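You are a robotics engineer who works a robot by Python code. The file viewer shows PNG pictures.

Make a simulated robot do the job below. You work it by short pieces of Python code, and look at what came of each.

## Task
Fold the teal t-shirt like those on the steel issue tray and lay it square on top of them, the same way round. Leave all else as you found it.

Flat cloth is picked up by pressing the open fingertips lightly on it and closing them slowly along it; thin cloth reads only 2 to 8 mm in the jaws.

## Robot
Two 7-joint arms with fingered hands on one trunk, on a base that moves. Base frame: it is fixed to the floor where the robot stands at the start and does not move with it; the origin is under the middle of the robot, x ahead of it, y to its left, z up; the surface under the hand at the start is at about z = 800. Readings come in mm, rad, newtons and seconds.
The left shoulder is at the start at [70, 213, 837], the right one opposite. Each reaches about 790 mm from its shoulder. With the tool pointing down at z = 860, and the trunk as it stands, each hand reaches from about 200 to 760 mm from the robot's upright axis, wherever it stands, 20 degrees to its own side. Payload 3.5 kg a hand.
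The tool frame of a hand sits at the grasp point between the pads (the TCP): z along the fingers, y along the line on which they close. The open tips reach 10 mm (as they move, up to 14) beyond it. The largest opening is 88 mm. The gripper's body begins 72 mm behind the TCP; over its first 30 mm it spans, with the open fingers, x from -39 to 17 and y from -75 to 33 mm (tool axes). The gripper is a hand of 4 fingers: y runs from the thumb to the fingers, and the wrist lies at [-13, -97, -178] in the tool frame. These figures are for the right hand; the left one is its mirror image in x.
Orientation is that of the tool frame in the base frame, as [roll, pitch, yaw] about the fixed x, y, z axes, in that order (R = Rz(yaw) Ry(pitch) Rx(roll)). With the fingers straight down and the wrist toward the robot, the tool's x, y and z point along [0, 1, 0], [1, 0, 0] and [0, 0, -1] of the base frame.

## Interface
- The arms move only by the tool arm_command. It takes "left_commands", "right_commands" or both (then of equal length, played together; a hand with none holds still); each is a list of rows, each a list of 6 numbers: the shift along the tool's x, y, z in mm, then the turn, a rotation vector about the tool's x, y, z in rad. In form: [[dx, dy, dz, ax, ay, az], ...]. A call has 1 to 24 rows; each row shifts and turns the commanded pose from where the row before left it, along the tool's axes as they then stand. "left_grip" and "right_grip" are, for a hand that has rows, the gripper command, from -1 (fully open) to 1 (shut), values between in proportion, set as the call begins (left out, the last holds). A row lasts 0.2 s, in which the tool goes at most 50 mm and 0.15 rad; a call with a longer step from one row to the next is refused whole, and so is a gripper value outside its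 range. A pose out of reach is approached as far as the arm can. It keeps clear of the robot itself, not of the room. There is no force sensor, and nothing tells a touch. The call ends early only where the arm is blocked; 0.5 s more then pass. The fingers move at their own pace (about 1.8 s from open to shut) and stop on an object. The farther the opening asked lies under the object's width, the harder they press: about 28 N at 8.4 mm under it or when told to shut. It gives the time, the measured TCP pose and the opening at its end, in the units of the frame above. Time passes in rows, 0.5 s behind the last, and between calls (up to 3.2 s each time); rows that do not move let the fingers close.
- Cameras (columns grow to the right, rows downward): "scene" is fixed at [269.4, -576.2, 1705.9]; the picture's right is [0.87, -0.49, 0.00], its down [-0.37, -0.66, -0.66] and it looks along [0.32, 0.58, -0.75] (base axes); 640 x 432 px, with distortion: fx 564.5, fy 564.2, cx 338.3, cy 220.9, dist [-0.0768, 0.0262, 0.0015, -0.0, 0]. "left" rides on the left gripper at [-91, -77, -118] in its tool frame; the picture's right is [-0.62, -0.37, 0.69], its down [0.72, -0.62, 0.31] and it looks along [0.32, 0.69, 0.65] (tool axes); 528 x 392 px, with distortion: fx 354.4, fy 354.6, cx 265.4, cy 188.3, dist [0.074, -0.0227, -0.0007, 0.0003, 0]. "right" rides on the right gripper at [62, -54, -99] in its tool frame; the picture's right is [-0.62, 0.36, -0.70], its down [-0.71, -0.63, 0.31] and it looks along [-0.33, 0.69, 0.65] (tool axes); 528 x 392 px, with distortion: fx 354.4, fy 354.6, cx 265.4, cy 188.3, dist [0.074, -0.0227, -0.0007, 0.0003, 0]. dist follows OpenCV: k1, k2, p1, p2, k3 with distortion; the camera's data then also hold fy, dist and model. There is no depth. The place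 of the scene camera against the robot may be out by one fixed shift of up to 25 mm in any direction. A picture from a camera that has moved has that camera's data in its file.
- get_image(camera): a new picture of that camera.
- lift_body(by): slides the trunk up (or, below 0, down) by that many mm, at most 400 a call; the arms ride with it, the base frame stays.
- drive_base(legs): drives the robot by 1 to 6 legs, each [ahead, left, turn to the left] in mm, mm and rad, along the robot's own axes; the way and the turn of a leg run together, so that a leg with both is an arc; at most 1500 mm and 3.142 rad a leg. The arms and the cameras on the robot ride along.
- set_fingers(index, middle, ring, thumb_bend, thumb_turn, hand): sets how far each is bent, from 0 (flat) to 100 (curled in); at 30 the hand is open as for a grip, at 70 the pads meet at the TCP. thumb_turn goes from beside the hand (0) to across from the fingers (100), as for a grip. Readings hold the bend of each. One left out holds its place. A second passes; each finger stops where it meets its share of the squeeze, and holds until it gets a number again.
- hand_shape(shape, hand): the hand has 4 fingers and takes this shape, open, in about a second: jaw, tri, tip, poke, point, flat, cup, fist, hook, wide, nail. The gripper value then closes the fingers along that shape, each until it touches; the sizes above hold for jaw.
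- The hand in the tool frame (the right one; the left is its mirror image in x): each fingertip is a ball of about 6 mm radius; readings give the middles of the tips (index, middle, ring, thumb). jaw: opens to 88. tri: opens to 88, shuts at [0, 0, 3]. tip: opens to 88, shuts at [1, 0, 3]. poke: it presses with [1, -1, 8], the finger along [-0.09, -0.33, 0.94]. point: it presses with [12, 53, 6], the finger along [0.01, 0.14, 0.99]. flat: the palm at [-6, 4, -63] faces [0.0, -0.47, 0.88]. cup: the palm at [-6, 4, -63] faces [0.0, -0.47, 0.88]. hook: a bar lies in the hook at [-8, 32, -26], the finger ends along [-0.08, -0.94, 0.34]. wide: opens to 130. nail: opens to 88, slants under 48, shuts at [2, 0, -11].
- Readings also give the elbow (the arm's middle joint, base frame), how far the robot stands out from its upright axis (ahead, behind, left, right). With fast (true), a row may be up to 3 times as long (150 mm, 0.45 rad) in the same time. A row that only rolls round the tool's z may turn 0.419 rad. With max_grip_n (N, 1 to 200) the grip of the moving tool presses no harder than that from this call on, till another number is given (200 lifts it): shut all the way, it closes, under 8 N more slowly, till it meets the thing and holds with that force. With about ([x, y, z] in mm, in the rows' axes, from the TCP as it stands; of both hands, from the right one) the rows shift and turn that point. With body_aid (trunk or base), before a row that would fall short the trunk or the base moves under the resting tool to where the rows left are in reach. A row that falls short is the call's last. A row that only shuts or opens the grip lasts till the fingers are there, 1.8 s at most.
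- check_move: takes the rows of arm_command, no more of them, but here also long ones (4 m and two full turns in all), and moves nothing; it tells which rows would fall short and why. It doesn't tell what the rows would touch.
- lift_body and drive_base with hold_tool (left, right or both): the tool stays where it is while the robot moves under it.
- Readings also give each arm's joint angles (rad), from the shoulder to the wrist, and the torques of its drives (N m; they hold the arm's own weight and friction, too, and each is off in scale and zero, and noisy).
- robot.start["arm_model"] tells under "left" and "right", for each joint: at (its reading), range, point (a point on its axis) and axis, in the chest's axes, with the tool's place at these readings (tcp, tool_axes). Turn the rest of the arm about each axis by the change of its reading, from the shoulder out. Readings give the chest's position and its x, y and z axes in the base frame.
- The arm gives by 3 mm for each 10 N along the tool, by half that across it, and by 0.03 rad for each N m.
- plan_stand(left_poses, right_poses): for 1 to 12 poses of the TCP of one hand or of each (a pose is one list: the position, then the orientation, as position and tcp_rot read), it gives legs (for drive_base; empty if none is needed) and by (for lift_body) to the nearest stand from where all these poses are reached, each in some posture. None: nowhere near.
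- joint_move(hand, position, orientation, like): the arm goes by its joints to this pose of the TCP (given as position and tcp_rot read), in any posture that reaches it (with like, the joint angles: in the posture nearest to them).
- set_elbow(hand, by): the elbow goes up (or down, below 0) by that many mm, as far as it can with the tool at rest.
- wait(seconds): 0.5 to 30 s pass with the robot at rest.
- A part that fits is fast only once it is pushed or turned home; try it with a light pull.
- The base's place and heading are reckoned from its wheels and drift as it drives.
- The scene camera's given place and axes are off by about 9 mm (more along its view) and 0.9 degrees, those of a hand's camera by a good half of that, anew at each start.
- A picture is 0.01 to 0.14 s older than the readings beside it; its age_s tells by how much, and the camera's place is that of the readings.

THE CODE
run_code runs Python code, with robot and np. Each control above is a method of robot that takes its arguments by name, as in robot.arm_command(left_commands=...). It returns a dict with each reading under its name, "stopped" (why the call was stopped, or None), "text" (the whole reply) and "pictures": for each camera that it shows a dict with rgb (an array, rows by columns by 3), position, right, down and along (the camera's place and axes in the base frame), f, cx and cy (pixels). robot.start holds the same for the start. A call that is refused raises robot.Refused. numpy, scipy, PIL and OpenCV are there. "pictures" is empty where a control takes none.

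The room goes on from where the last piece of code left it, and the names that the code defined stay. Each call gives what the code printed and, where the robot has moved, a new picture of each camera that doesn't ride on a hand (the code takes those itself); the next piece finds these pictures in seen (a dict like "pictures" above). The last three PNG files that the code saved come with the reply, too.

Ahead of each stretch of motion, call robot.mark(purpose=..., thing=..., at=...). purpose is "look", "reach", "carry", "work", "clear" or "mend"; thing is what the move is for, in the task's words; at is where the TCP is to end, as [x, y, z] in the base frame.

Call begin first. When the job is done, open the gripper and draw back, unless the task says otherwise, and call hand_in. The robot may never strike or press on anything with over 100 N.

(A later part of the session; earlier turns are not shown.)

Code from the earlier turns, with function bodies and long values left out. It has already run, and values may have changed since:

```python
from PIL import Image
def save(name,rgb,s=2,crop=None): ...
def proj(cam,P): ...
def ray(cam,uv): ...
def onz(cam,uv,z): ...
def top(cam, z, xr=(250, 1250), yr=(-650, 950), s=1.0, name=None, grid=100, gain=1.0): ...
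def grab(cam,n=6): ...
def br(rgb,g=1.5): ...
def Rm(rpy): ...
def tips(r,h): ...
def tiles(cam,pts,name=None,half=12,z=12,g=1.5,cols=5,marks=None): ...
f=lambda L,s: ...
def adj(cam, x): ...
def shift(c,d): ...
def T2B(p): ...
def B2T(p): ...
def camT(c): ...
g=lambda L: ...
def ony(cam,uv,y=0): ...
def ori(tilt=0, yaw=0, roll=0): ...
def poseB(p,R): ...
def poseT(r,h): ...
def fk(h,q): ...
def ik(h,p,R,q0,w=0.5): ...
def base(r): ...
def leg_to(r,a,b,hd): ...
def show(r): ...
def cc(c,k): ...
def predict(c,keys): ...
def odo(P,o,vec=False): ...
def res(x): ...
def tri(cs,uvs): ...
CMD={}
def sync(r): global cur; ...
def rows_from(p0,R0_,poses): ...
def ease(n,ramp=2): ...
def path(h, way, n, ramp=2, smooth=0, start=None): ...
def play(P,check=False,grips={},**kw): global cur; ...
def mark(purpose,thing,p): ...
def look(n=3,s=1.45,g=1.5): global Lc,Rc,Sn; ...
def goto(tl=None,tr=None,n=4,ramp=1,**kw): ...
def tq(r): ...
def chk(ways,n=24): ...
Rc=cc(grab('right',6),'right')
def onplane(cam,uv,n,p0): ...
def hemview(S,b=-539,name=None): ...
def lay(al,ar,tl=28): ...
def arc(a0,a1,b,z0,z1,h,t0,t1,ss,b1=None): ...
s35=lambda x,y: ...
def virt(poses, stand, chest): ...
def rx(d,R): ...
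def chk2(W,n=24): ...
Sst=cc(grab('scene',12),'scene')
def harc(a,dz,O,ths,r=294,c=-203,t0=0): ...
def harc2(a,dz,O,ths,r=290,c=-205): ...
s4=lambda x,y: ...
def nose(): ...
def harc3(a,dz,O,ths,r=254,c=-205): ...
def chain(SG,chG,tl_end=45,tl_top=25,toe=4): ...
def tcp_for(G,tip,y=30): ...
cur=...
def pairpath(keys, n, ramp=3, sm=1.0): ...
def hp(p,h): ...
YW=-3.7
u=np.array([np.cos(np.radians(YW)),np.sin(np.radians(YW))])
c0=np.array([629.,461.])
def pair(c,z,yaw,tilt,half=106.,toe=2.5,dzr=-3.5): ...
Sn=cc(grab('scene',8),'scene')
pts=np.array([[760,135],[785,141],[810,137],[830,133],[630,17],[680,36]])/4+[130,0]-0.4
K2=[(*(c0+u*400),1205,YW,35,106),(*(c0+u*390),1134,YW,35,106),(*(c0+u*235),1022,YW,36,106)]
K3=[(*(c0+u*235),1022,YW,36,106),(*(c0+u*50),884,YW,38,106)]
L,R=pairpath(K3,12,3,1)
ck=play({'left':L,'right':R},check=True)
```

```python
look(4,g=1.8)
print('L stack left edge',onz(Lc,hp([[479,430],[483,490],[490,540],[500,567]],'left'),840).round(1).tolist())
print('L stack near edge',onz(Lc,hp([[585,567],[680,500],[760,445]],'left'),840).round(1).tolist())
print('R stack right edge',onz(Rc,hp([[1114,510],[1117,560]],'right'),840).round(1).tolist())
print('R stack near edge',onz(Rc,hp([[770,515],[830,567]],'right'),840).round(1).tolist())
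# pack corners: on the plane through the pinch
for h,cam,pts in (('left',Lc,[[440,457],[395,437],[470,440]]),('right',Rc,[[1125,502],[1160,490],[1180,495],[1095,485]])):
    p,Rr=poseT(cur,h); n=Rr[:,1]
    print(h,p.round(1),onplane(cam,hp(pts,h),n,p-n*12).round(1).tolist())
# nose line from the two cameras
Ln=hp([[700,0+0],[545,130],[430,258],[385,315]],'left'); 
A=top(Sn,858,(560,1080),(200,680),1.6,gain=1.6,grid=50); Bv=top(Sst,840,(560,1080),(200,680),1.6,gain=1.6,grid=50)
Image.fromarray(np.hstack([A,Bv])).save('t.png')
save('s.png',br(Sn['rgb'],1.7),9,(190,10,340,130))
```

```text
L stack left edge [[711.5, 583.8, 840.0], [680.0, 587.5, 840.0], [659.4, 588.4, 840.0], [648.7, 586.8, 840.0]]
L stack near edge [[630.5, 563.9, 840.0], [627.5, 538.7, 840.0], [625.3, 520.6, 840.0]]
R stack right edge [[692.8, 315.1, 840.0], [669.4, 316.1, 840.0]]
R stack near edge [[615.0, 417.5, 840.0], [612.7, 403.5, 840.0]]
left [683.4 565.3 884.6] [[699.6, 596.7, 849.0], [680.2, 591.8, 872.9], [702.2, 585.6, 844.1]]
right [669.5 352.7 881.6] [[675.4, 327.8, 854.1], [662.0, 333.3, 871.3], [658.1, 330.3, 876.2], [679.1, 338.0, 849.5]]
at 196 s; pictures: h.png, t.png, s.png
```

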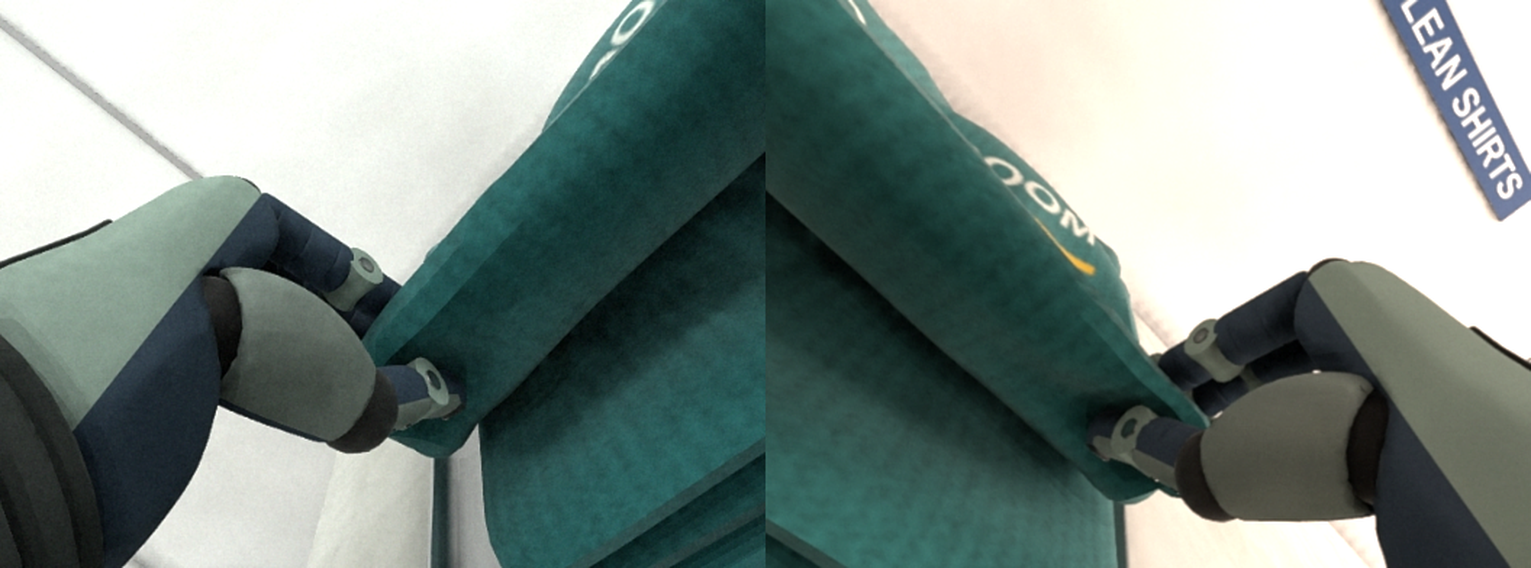

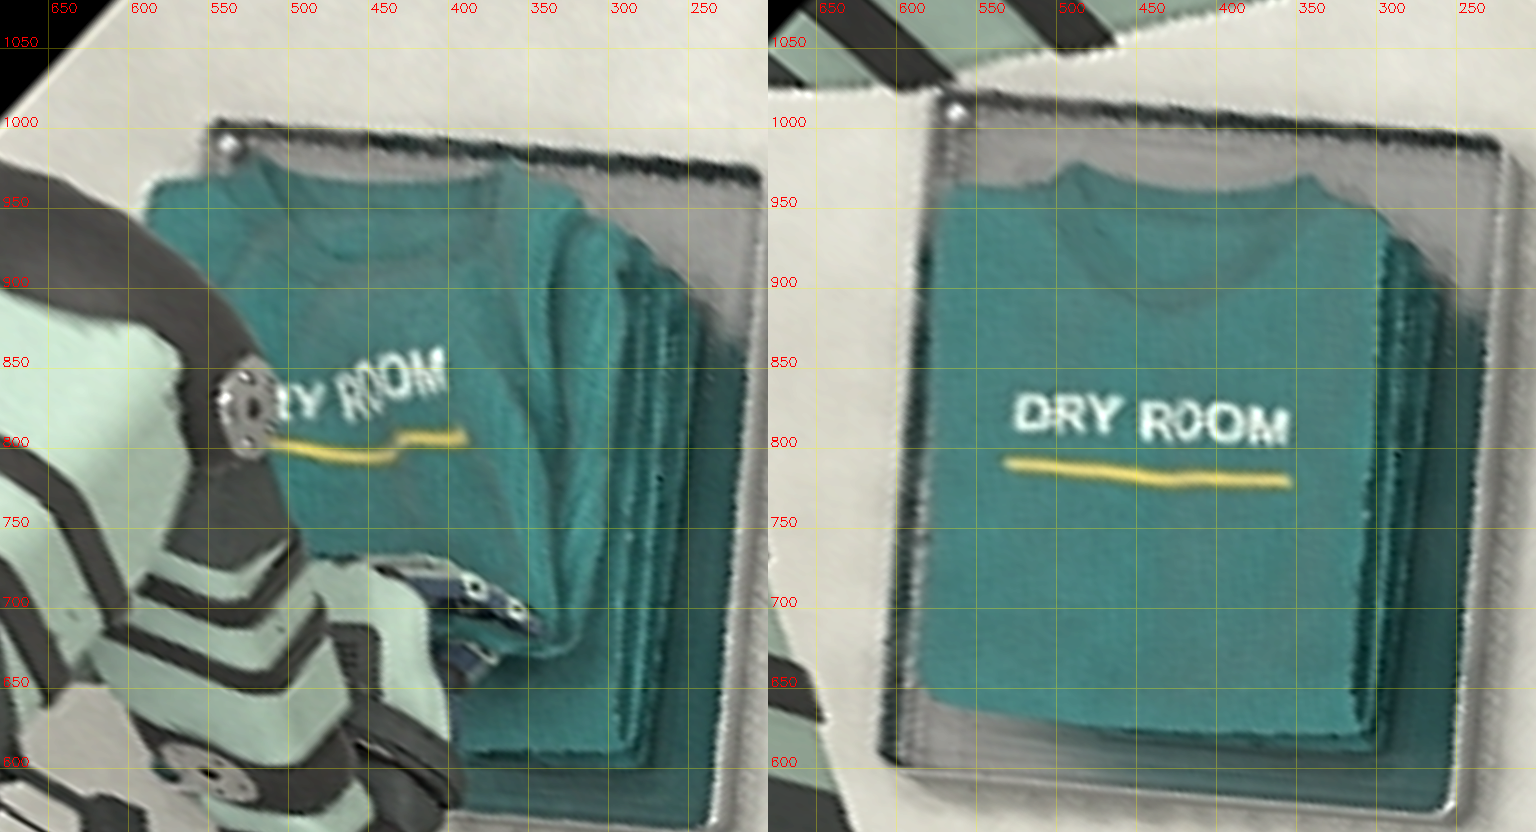

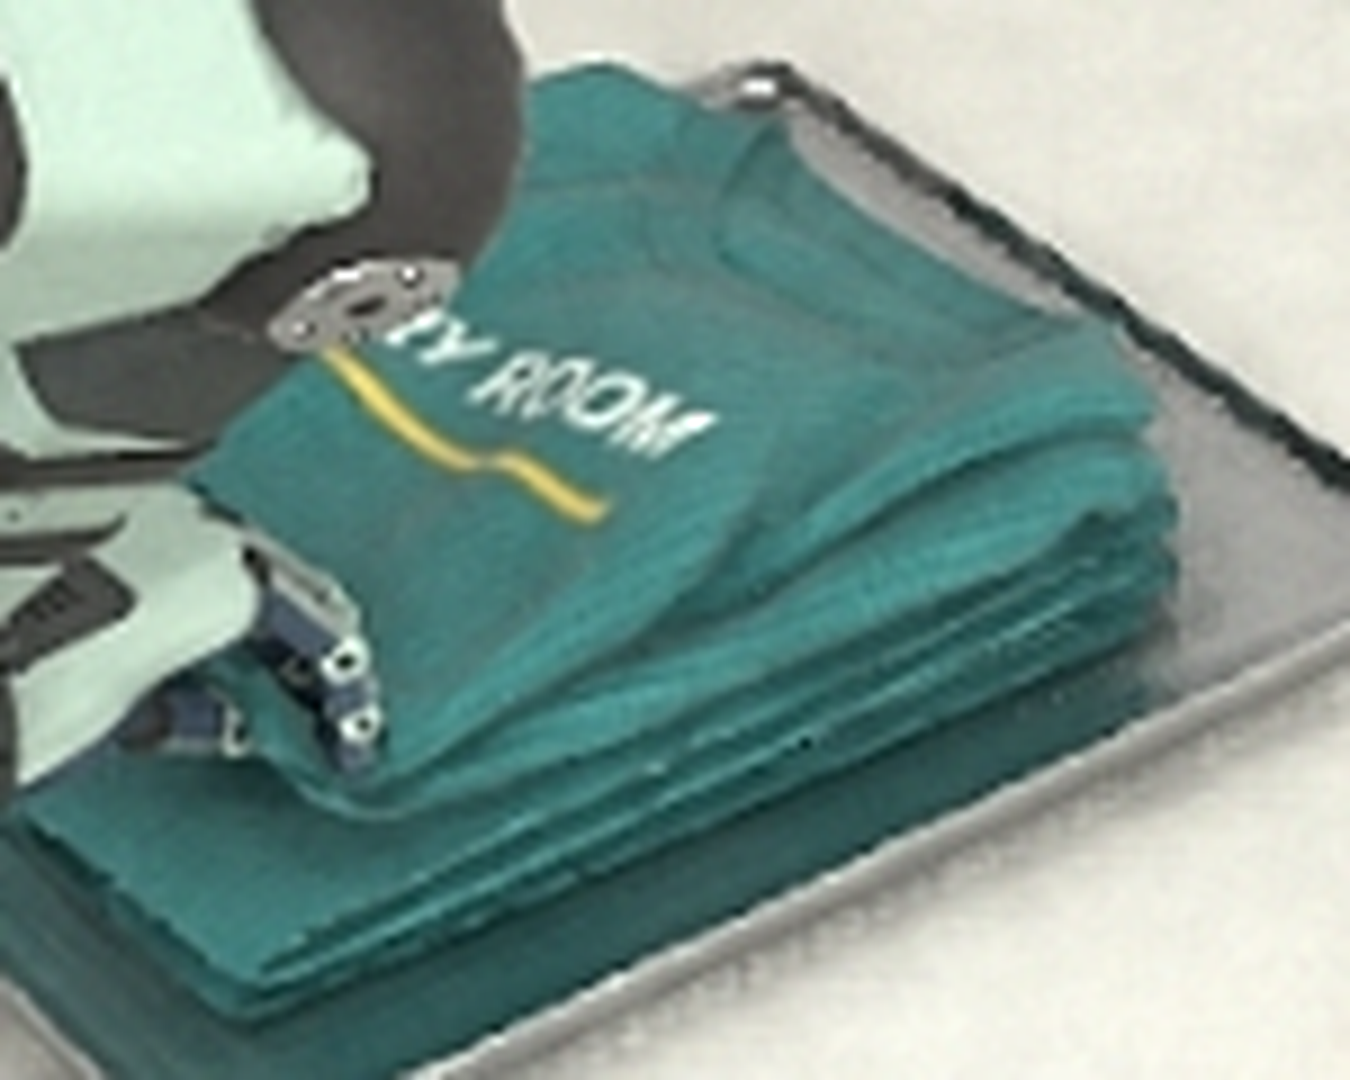

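```python
K4=[(*(c0+u*50),884,YW,38,106),(654,450,866,YW-0.8,38,106.5)]
L,R=pairpath(K4,4,1,1)
ck=play({'left':L,'right':R},check=True)
if 'every row is in reach' in ck['text']:
    mark('carry','folded t-shirt',(654,450,866))
    r=play({'left':L,'right':R})
    look(4,g=1.8)
    save('s.png',br(Sn['rgb'],1.7),8,(170,10,340,140))
    A=top(Sn,865,(560,1080),(200,680),1.6,gain=1.6,grid=50); Bv=top(Sst,840,(560,1080),(200,680),1.6,gain=1.6,grid=50)
    Image.fromarray(np.hstack([A,Bv])).save('t.png')
```

```text
max step 11.0 0.005 every row is in reach
left fingertips at the last pose, as now bent (base frame): [[489.0, 712.0, 865.0], [488.0, 728.0, 863.0], [482.0, 741.0, 865.0], [475.0, 717.0, 855.0]]
right fingertips at the last pose, as now bent (base frame): [[533.0, 514.0, 863.0], [533.0, 497.0, 861.0], [531.0, 485.0, 862.0], [520.0, 512.0, 855.0]]
left at [660.8 558.3 868.3] err [-1.6  2.1  2.3] rot 0.008 open 0.0 q [ 0.71  0.76  1.01  1.87 -1.46  0.6  -2.44]
right at [644.  344.3 865.5] err [-1.7  0.4  3. ] rot 0.006 open 0.0 q [ 1.24  0.08  0.68  1.86  0.25  1.9  -0.42]
at 197 s; pictures: scene, h.png, s.png, t.png
```

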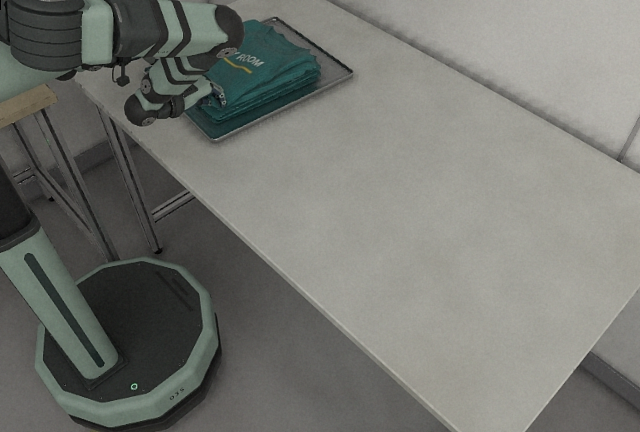

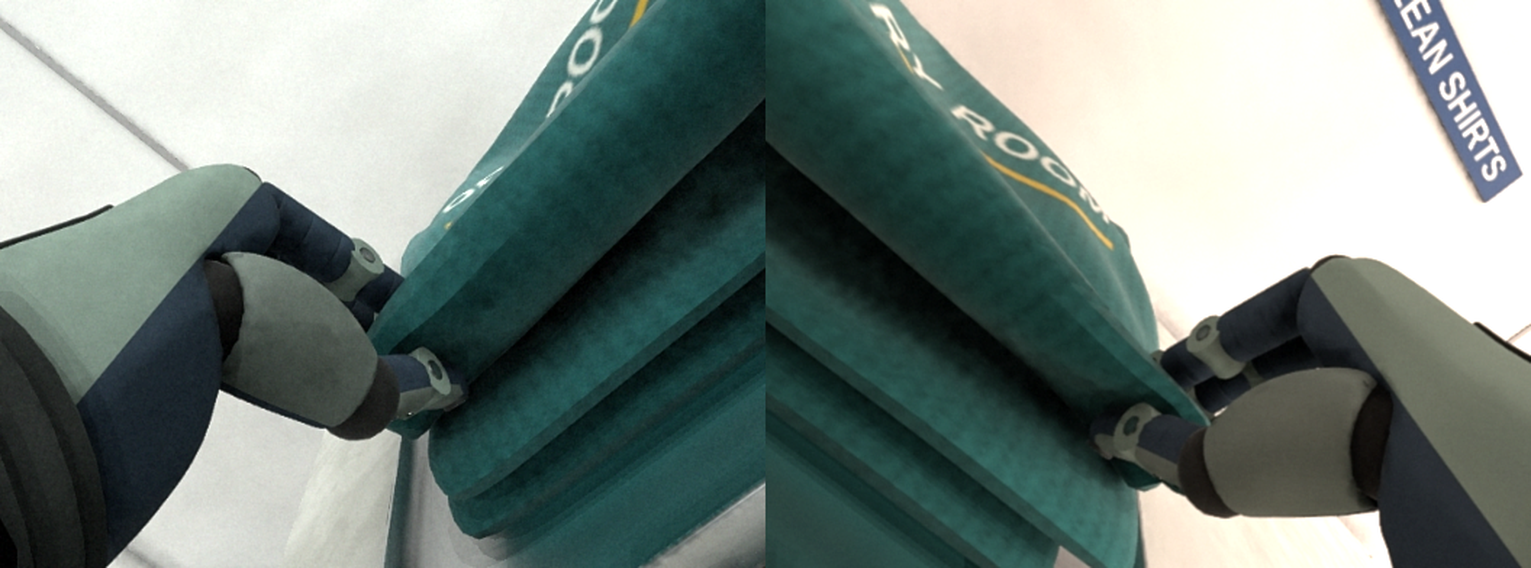

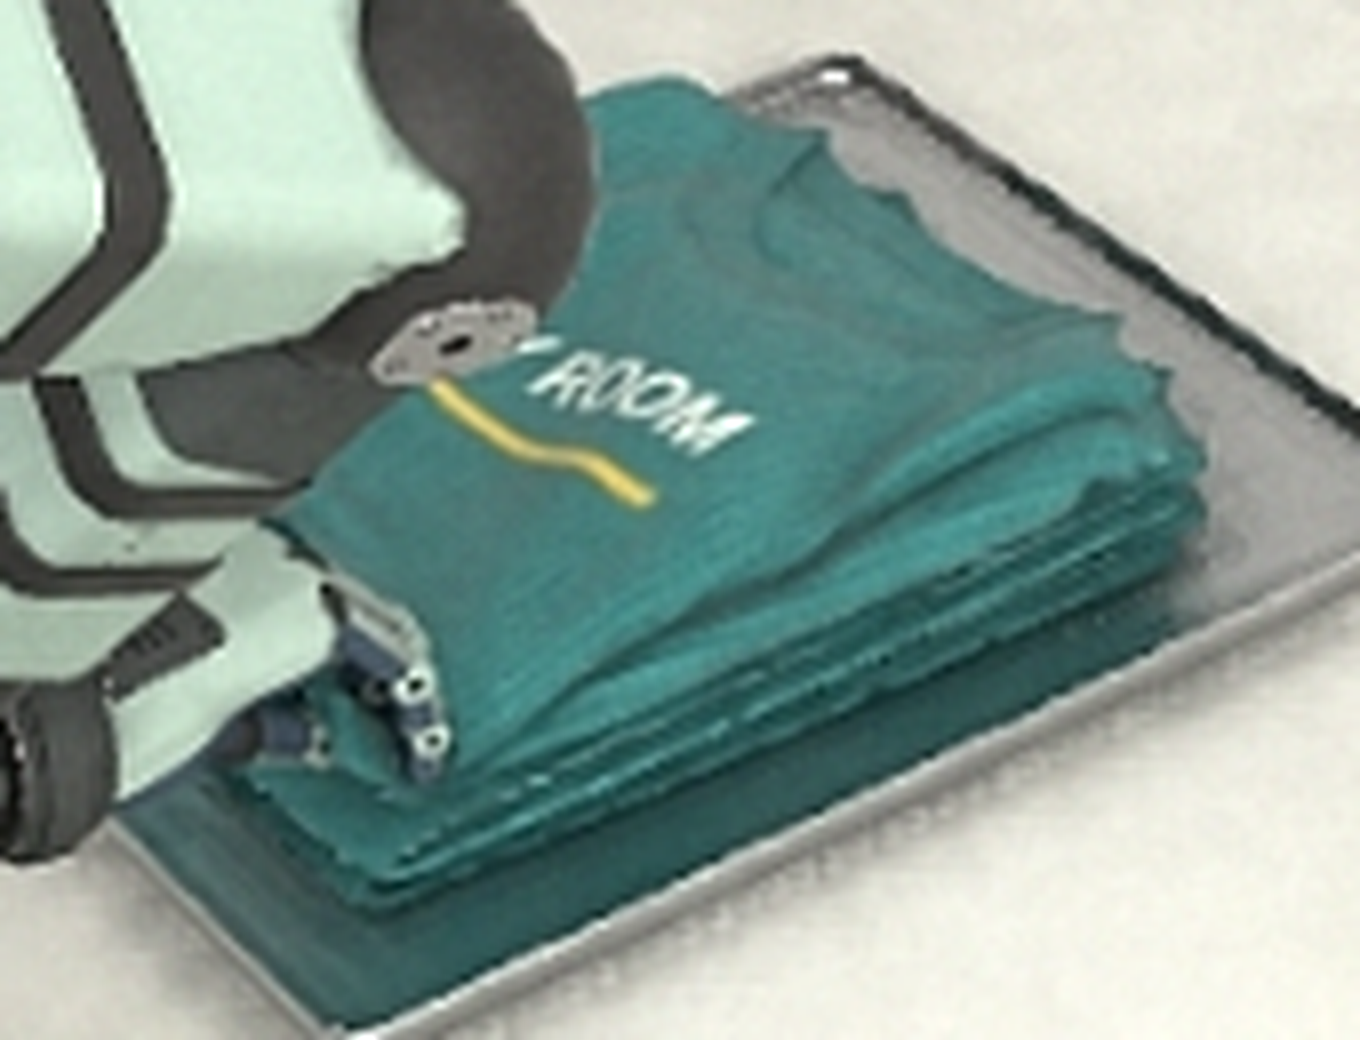

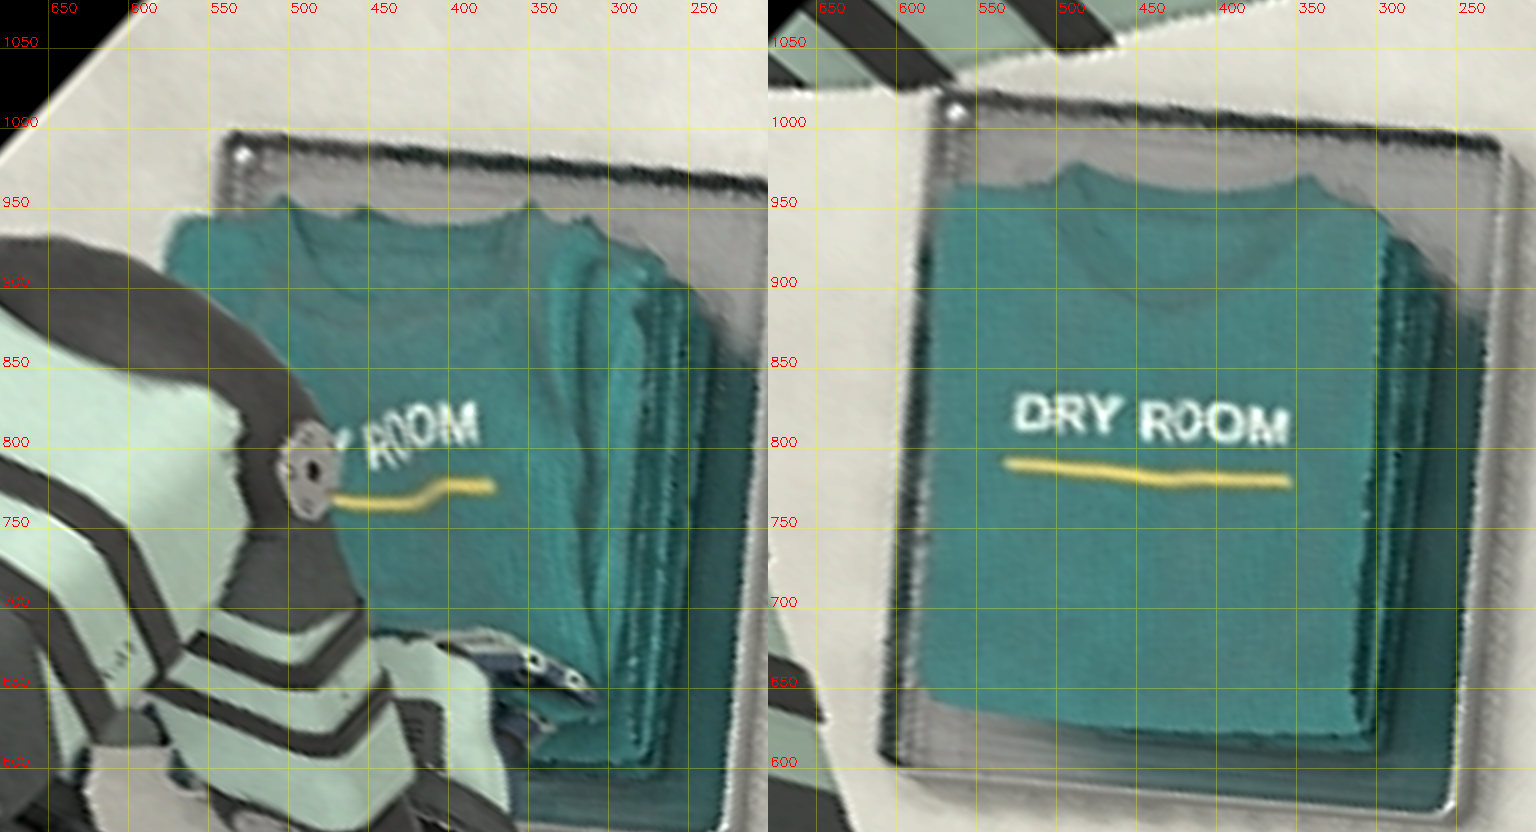

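```python
cA=np.array([654.,450.]); y2=YW-0.8
K5=[(*cA,866,y2,38,106.5),(*(cA-u*44),872,y2,36,107),(*(cA-u*56),930,y2,28,115),(*(cA-u*10),1090,YW,-4,135)]
L,R=pairpath(K5,14,4,22)
ck=play({'left':L,'right':R},check=True)
print(np.array([l[0] for l in L]).round(0))
```

```text
max step 28.7 0.085 left hand would fall short: row 8, 9, 10, 11, 12, 13 (row 8: joint 4 at its end (1 is at the shoulder); short by 22.0 mm and 0.07 rad; another posture of the arm reaches the last pose; with body_aid the robot looks for a place from which the rows are in reach)
right hand would fall short: row 11, 12, 13 (row 11: joint 6 at its end (1 is at the shoulder); short by 20.0 mm and 0.07 rad; another posture of the arm reaches the last pose; with body_aid the robot looks for a place from which the rows are in reach)
left fingertips at the last pose, as now bent (base frame): [[470.0, 737.0, 1086.0], [468.0, 753.0, 1084.0], [464.0, 766.0, 1088.0], [452.0, 742.0, 1089.0]]
right fingertips at the last pose, as now bent (base frame): [[529.0, 484.0, 1081.0], [529.0, 468.0, 1083.0], [528.0, 455.0, 1087.0], [513.0, 481.0, 1084.0]]
[[ 658.  556.  867.]
 [ 646.  557.  868.]
 [ 628.  559.  873.]
 [ 615.  562.  890.]
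 [ 610.  566.  918.]
 [ 611.  570.  944.]
 [ 618.  572.  968.]
 [ 625.  575.  993.]
 [ 632.  578. 1017.]
 [ 639.  580. 1041.]
 [ 645.  582. 1063.]
 [ 649.  584. 1078.]
 [ 652.  585. 1087.]
 [ 653.  585. 1090.]]
at 197 s; pictures: scene
```

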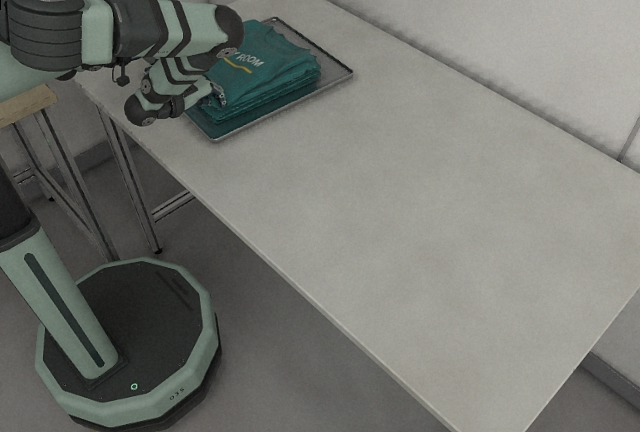

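```python
for end in [(60,1040,5,130),(40,1010,0,130),(80,1060,8,135),(30,990,0,125),(90,1080,10,135)]:
    K5=[(*cA,866,y2,38,106.5),(*(cA-u*44),872,y2,36,107),(*(cA-u*50),925,y2,26,112),(*(cA+u*end[0]),end[1],YW,end[2],end[3])]
    L,R=pairpath(K5,14,4,22)
    c=robot.check_move(left_commands=rows_from(*CMD['left'],L),right_commands=rows_from(*CMD['right'],R)); print(end,c['text'].split('\nleft fingertips')[0][:300])
```

```text
(60, 1040, 5, 130) every row is in reach
(40, 1010, 0, 130) every row is in reach
(80, 1060, 8, 135) every row is in reach
(30, 990, 0, 125) every row is in reach
(90, 1080, 10, 135) every row is in reach
at 197 s; pictures: scene
```

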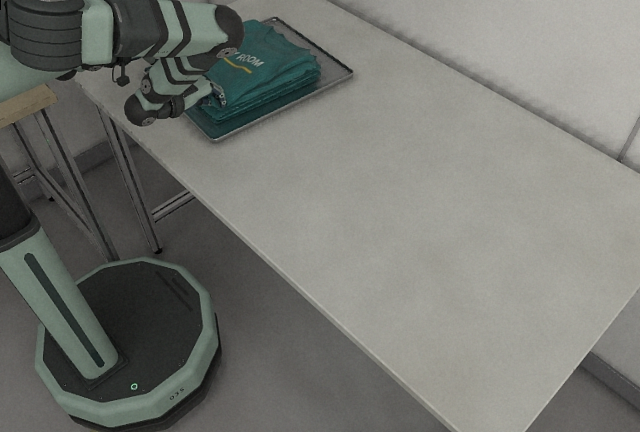

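```python
best=None
for end in [(50,1030,-18,135),(60,1020,-15,135),(70,1020,-12,135),(40,1000,-12,130),(60,1040,-5,130),(60,1040,5,130)]:
    K5=[(*cA,866,y2,38,106.5),(*(cA-u*44),872,y2,36,107),(*(cA-u*50),925,y2,26,112),(*(cA+u*end[0]),end[1],YW,end[2],end[3])]
    L,R=pairpath(K5,15,4,22)
    c=robot.check_move(left_commands=rows_from(*CMD['left'],L),right_commands=rows_from(*CMD['right'],R)); ok='every row is in reach' in c['text']; print(end,ok)
    if ok: best=end; break
if best:
    mark('clear','folded t-shirt',np.r_[cA+u*best[0],best[1]])
    L=[CMD['left']]*3+L; R=[CMD['right']]*3+R
    r=play({'left':L,'right':R},grips={'left':0.3,'right':0.3})
    look(4,g=1.5)
    save('s.png',br(Sn['rgb'],1.7),6,(140,0,360,150))
    A=top(Lc,860,(560,1080),(220,680),1.35,gain=1.5,grid=50); Bv=top(Rc,860,(560,1080),(220,680),1.35,gain=1.3,grid=50); C=top(Sn,860,(560,1080),(220,680),1.35,gain=1.6,grid=50)
    Image.fromarray(np.hstack([A,Bv,C])).save('t.png')
```

```text
(50, 1030, -18, 135) False
(60, 1020, -15, 135) False
(70, 1020, -12, 135) True
left at [ 731.8  581.7 1019.7] err [-0.7  1.5 -0.3] rot 0.007 open 30.1 q [ 1.66  0.8   1.48  1.85  1.26  0.31 -0.67]
right at [ 714.   311.8 1016.8] err [-1.2  1.   0.3] rot 0.005 open 30.4 q [ 0.61  0.19  2.41  1.92 -0.62  2.   -2.98]
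at 204 s; pictures: scene, h.png, s.png, t.png
```

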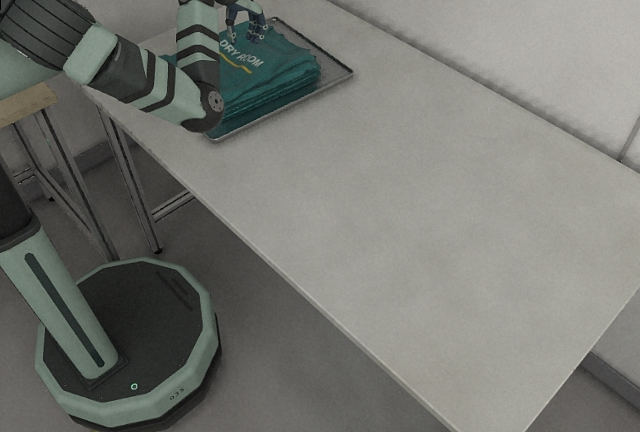

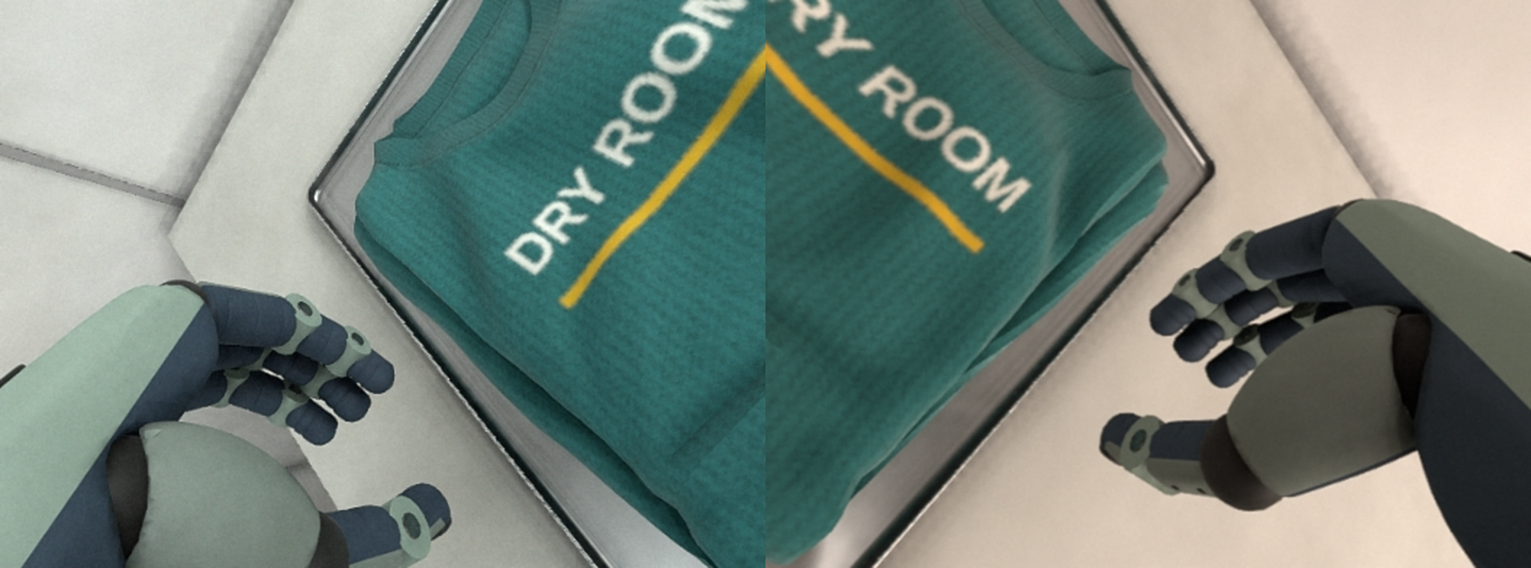

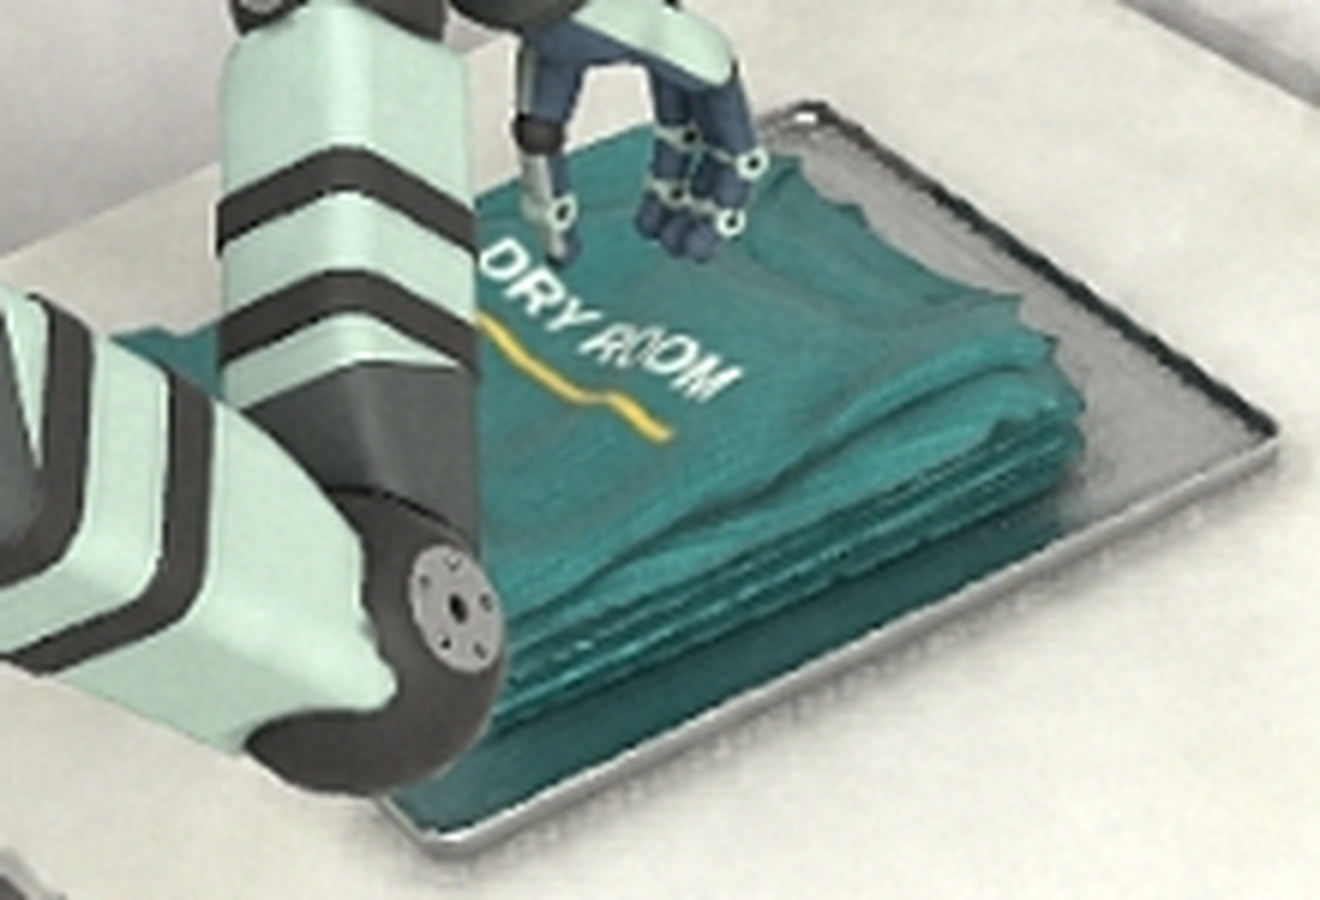

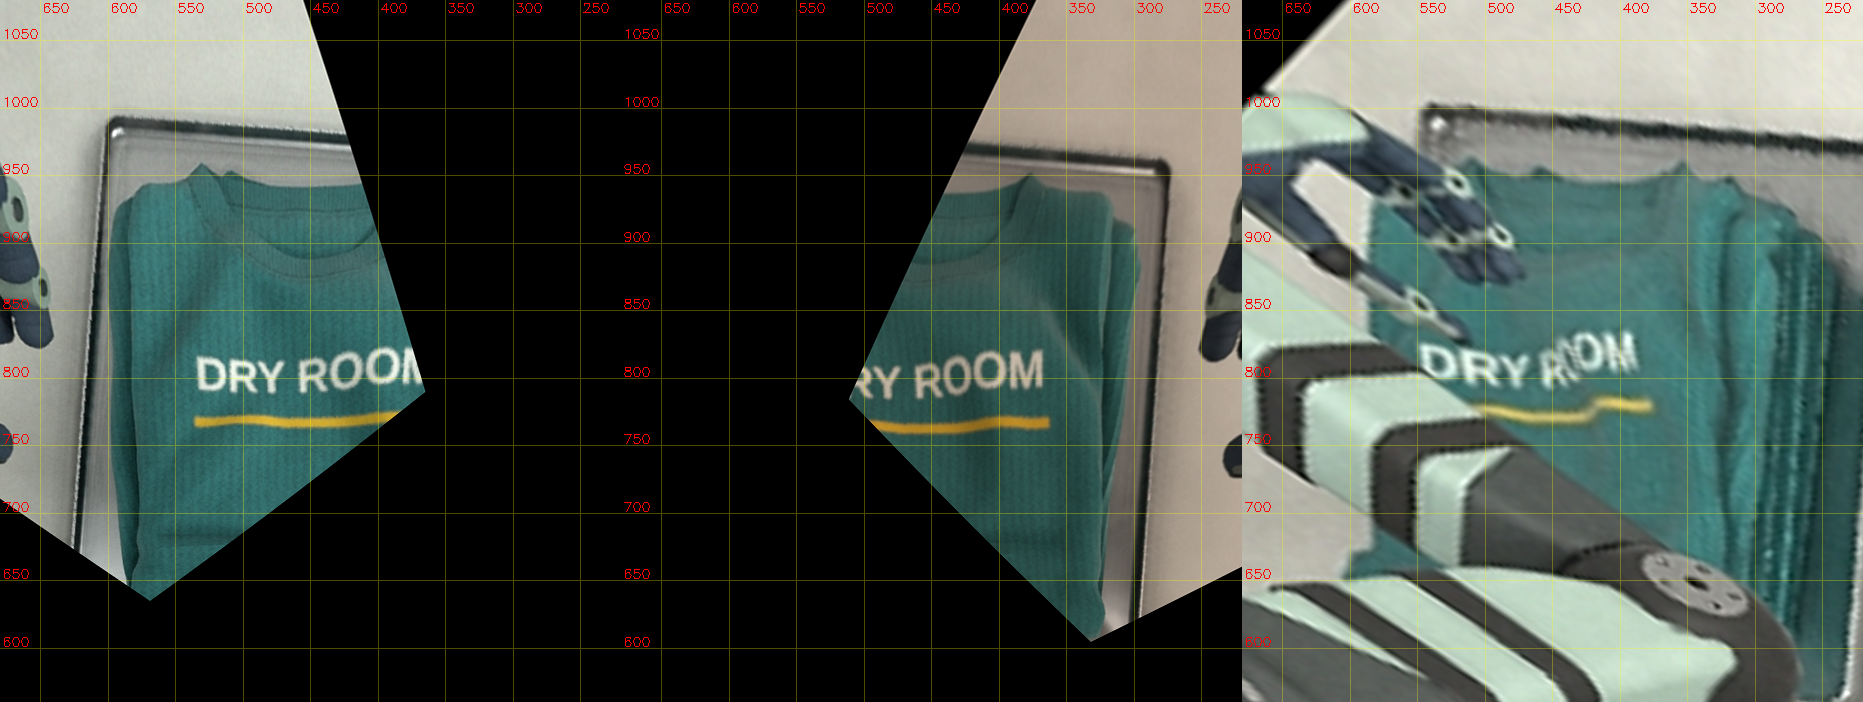

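```python
show(cur); print(cur['text'].split('left joints allow')[1])
look(6,s=1.9)
Image.fromarray(br(Lc['rgb'],1.5)).resize((1320,980),Image.LANCZOS).save('l.png')
Image.fromarray(br(Rc['rgb'],1.4)).resize((1320,980),Image.LANCZOS).save('r.png')
save('s.png',br(Sn['rgb'],1.7),8,(150,10,340,140))
```

```text
t 203.8 stopped None base [227.719 388.994   0.005] chest z 1276.2
left [ 731.8  581.7 1019.7] z [-0.201  0.019 -0.979] y [ 0.974 -0.104 -0.202] open 30.1 q [ 1.66  0.8   1.48  1.85  1.26  0.31 -0.67] elb [ 522.  792. 1293.]
right [ 714.   311.8 1016.8] z [-0.204  0.001 -0.979] y [ 0.979 -0.021 -0.204] open 30.4 q [ 0.61  0.19  2.41  1.92 -0.62  2.   -2.98] elb [ 485.  137. 1048.]
 a turn about the tool's z of: [4.189, -1.92]
right joints allow a turn about the tool's z of: [0.0, 0.0]
trunk travel left (down, up): [-836.0, 4.0]
robot x, y, heading: [113.2, 436.3, 0.281]
stands out: [560.0, 260.0, 470.0, 320.0]
chest position: [117.6, 435.7, 1276.2]
chest axes: [[0.9612, 0.2759, -0.0033], [-0.2759, 0.9612, -0.0007], [0.003, 0.0016, 1.0]]
at 204 s; pictures: l.png, r.png, s.png
```

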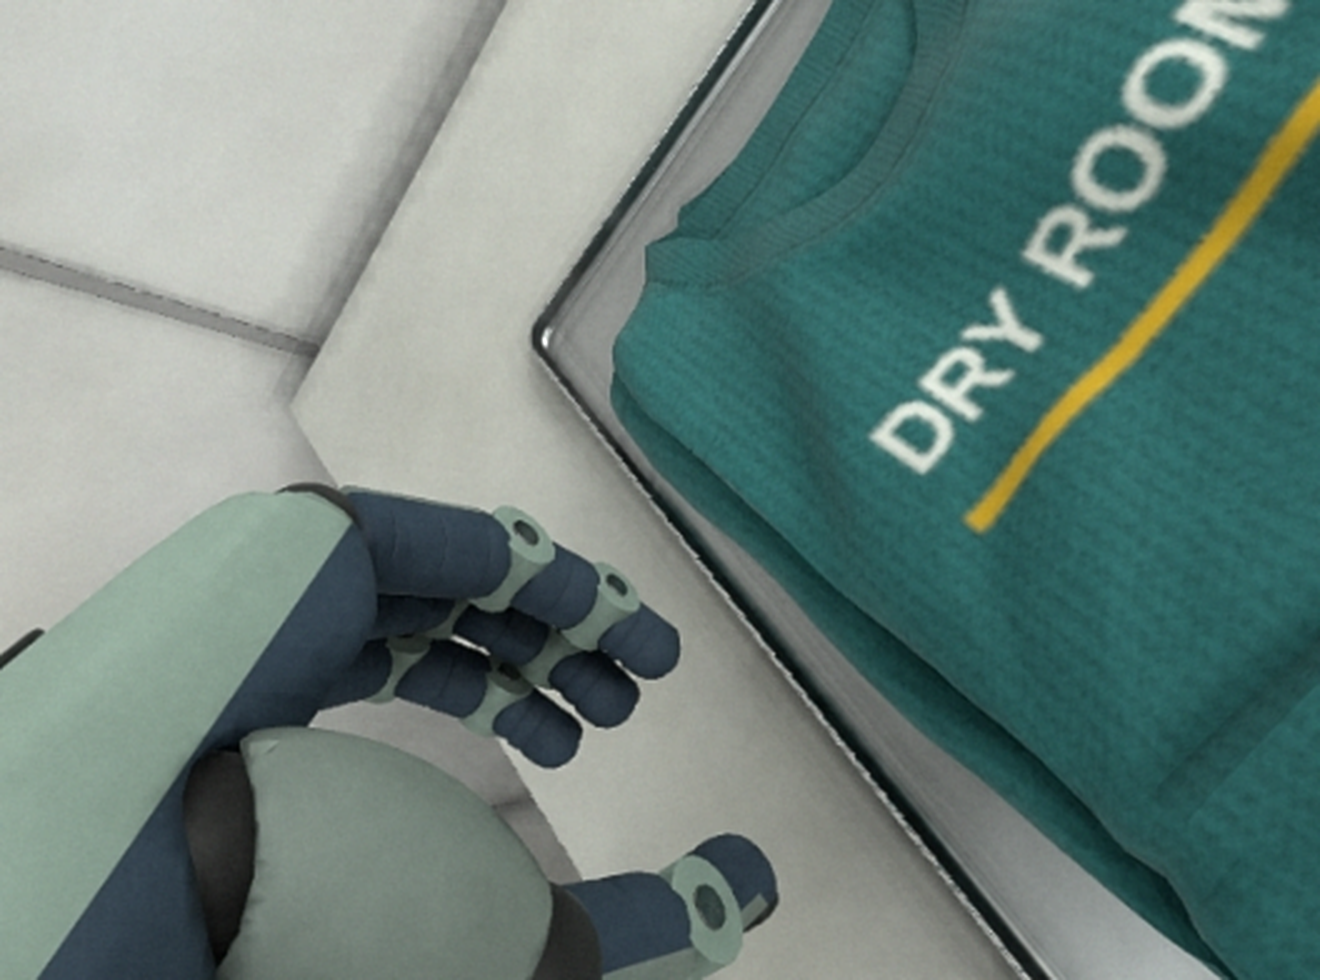

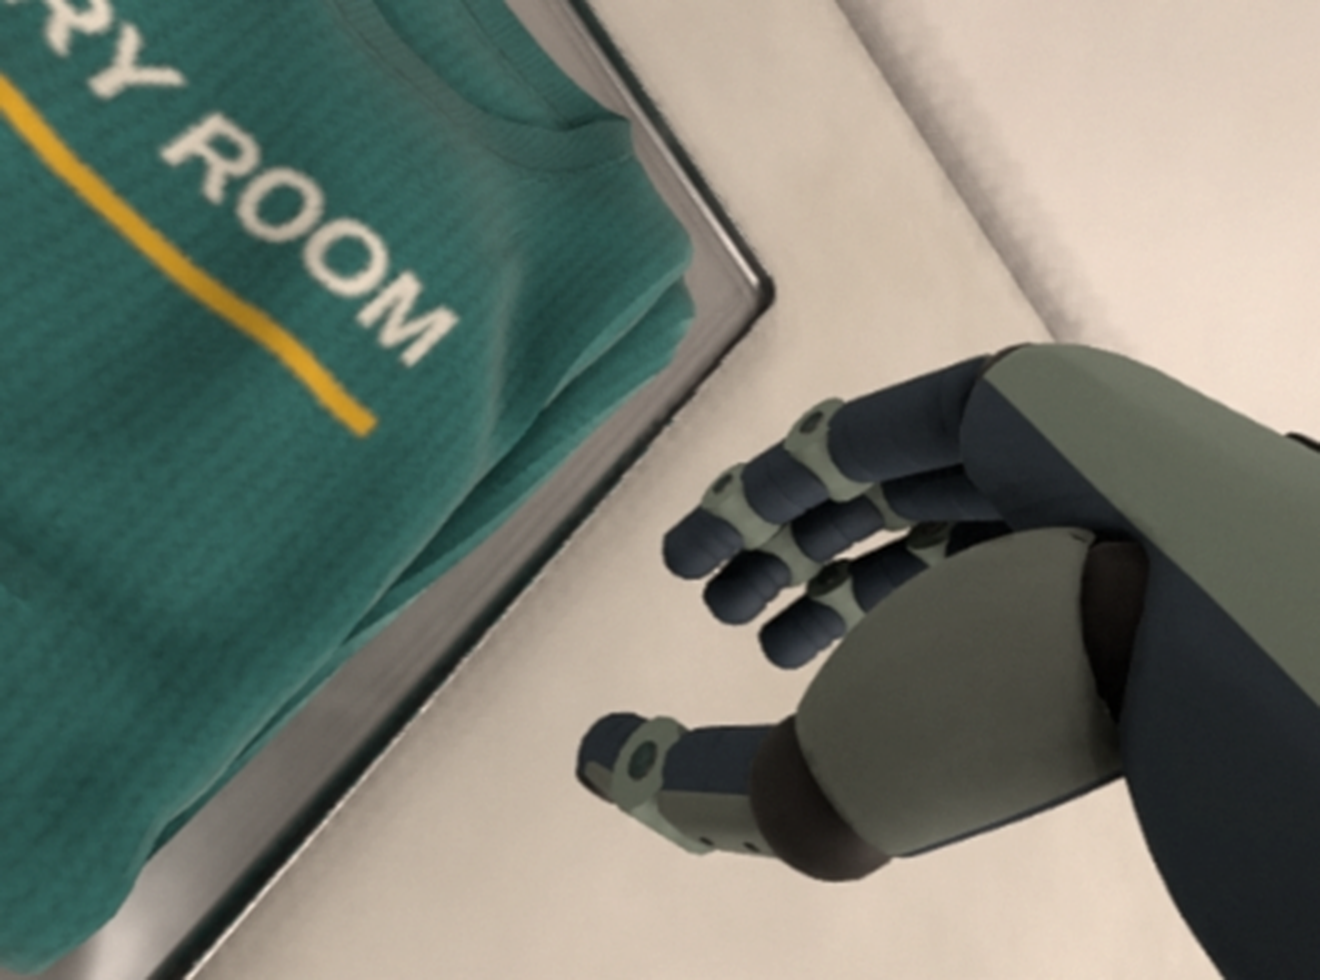

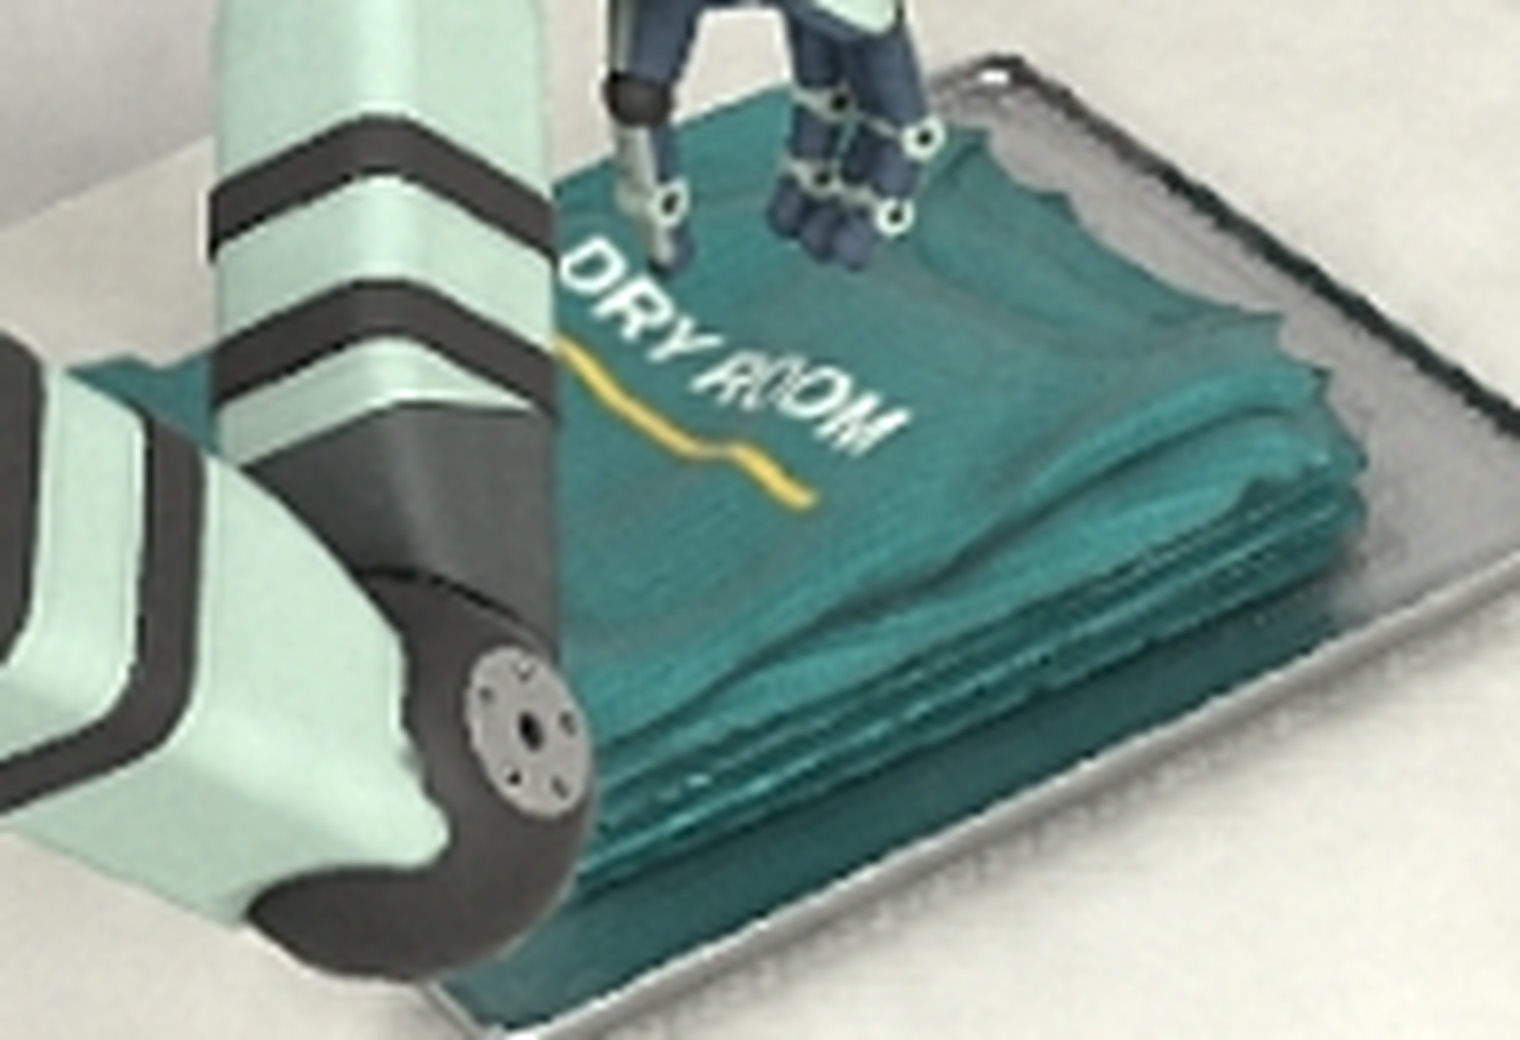

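```python
hl=lambda p:np.array(p)/2.5-0.3; ss=lambda p:np.array(p)/8+[150,10]-0.44
for nm,cs,uv in [('bar R',[Rc,Sn],[hl((368,428)),ss((812,499))]),('collar R',[Rc,Sn],[hl((628,120)),ss((1281,316))]),('collar L',[Lc,Sn],[hl((648,247)),ss((986,129))]),
  ('D top left',[Lc,Sn],[hl((872,438)),ss((590,238))]),('Y foot LR',[Lc,Rc],[hl((1035,345)),hl((103,88))]),('Y foot LS',[Lc,Sn],[hl((1035,345)),ss((665,357))]),
  ('R foot LR',[Lc,Rc],[hl((1080,283)),hl((168,160))]),('R foot RS',[Rc,Sn],[hl((168,160)),ss((700,392))]),('M top right',[Rc,Sn],[hl((456,317)),ss((910,415))]),
  ('O1 centre',[Lc,Rc],[hl((1120,168)),hl((282,205))]),('O2 centre',[Lc,Rc],[hl((1177,85)),hl((347,258))]),
  ('stack collar L',[Lc,Sn],[hl((680,209)),ss((1068,197))]),('tray cor L',[Lc,Sn],[hl((537,338)),ss((1005,58))]),('shoulder R',[Rc,Sn],[hl((692,255)),ss((1322,392))]),('hem R',[Rc,Sn],[hl((695,315)),ss((1325,455))])]:
    P,e=tri(cs,uv); print(nm,P.round(1),e)
for z in (855,865): print(z,'barL',onz(Lc,[hl((975,525))],z).round(1),'nose R',onz(Rc,[hl((20,970)),hl((110,915)),hl((160,840))],z).round(0).tolist())
```

```text
bar R [767.2 363.2 871.8] [array([ 5.4, -2.7]), array([-1.6,  1. ])]
collar R [978.6 376.3 838. ] [array([ 1.7, -1.6]), array([-0.5,  0.9])]
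collar L [979.1 532.5 841.8] [array([-1.8, -1.4]), array([-0.5,  0.8])]
D top left [810.5 532.4 871.7] [array([-0.9, -1.2]), array([-0.4,  0.3])]
Y foot LR [786.1 480.1 866.1] [array([1.3, 1.3]), array([ 1.9, -0.9])]
Y foot LS [795.5 477.9 856.5] [array([-3.1, -3.8]), array([-1.2,  0.8])]
R foot LR [788.  458.  861.3] [array([2.7, 2.5]), array([ 3.4, -1.9])]
R foot RS [794.1 459.3 852.3] [array([ 6.1, -2. ]), array([-1.5,  0.9])]
M top right [814.1 369.8 877.8] [array([ 3.4, -2.1]), array([-1. ,  0.9])]
O1 centre [795.6 428.3 876.6] [array([1.9, 1.7]), array([ 2.1, -1.2])]
O2 centre [795.7 405.3 882. ] [array([1.7, 1.6]), array([ 1.8, -1.1])]
stack collar L [997.5 510.6 817.2] [array([-1.2, -0.9]), array([-0.3,  0.5])]
tray cor L [1054.5  616.8  803.5] [array([-2.5, -1.6]), array([-0.6,  1.2])]
shoulder R [941.6 315.7 853.9] [array([ 2. , -1.7]), array([-0.6,  1. ])]
hem R [924.2 295.3 848.4] [array([ 1.7, -1.3]), array([-0.5,  0.8])]
855 barL [[769.1 535.9 855. ]] nose R [[607.0, 329.0, 855.0], [625.0, 321.0, 855.0], [644.0, 324.0, 855.0]]
865 barL [[765.9 534.7 865. ]] nose R [[609.0, 331.0, 865.0], [626.0, 324.0, 865.0], [644.0, 327.0, 865.0]]
at 204 s; pictures: none, as the robot has not moved
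```

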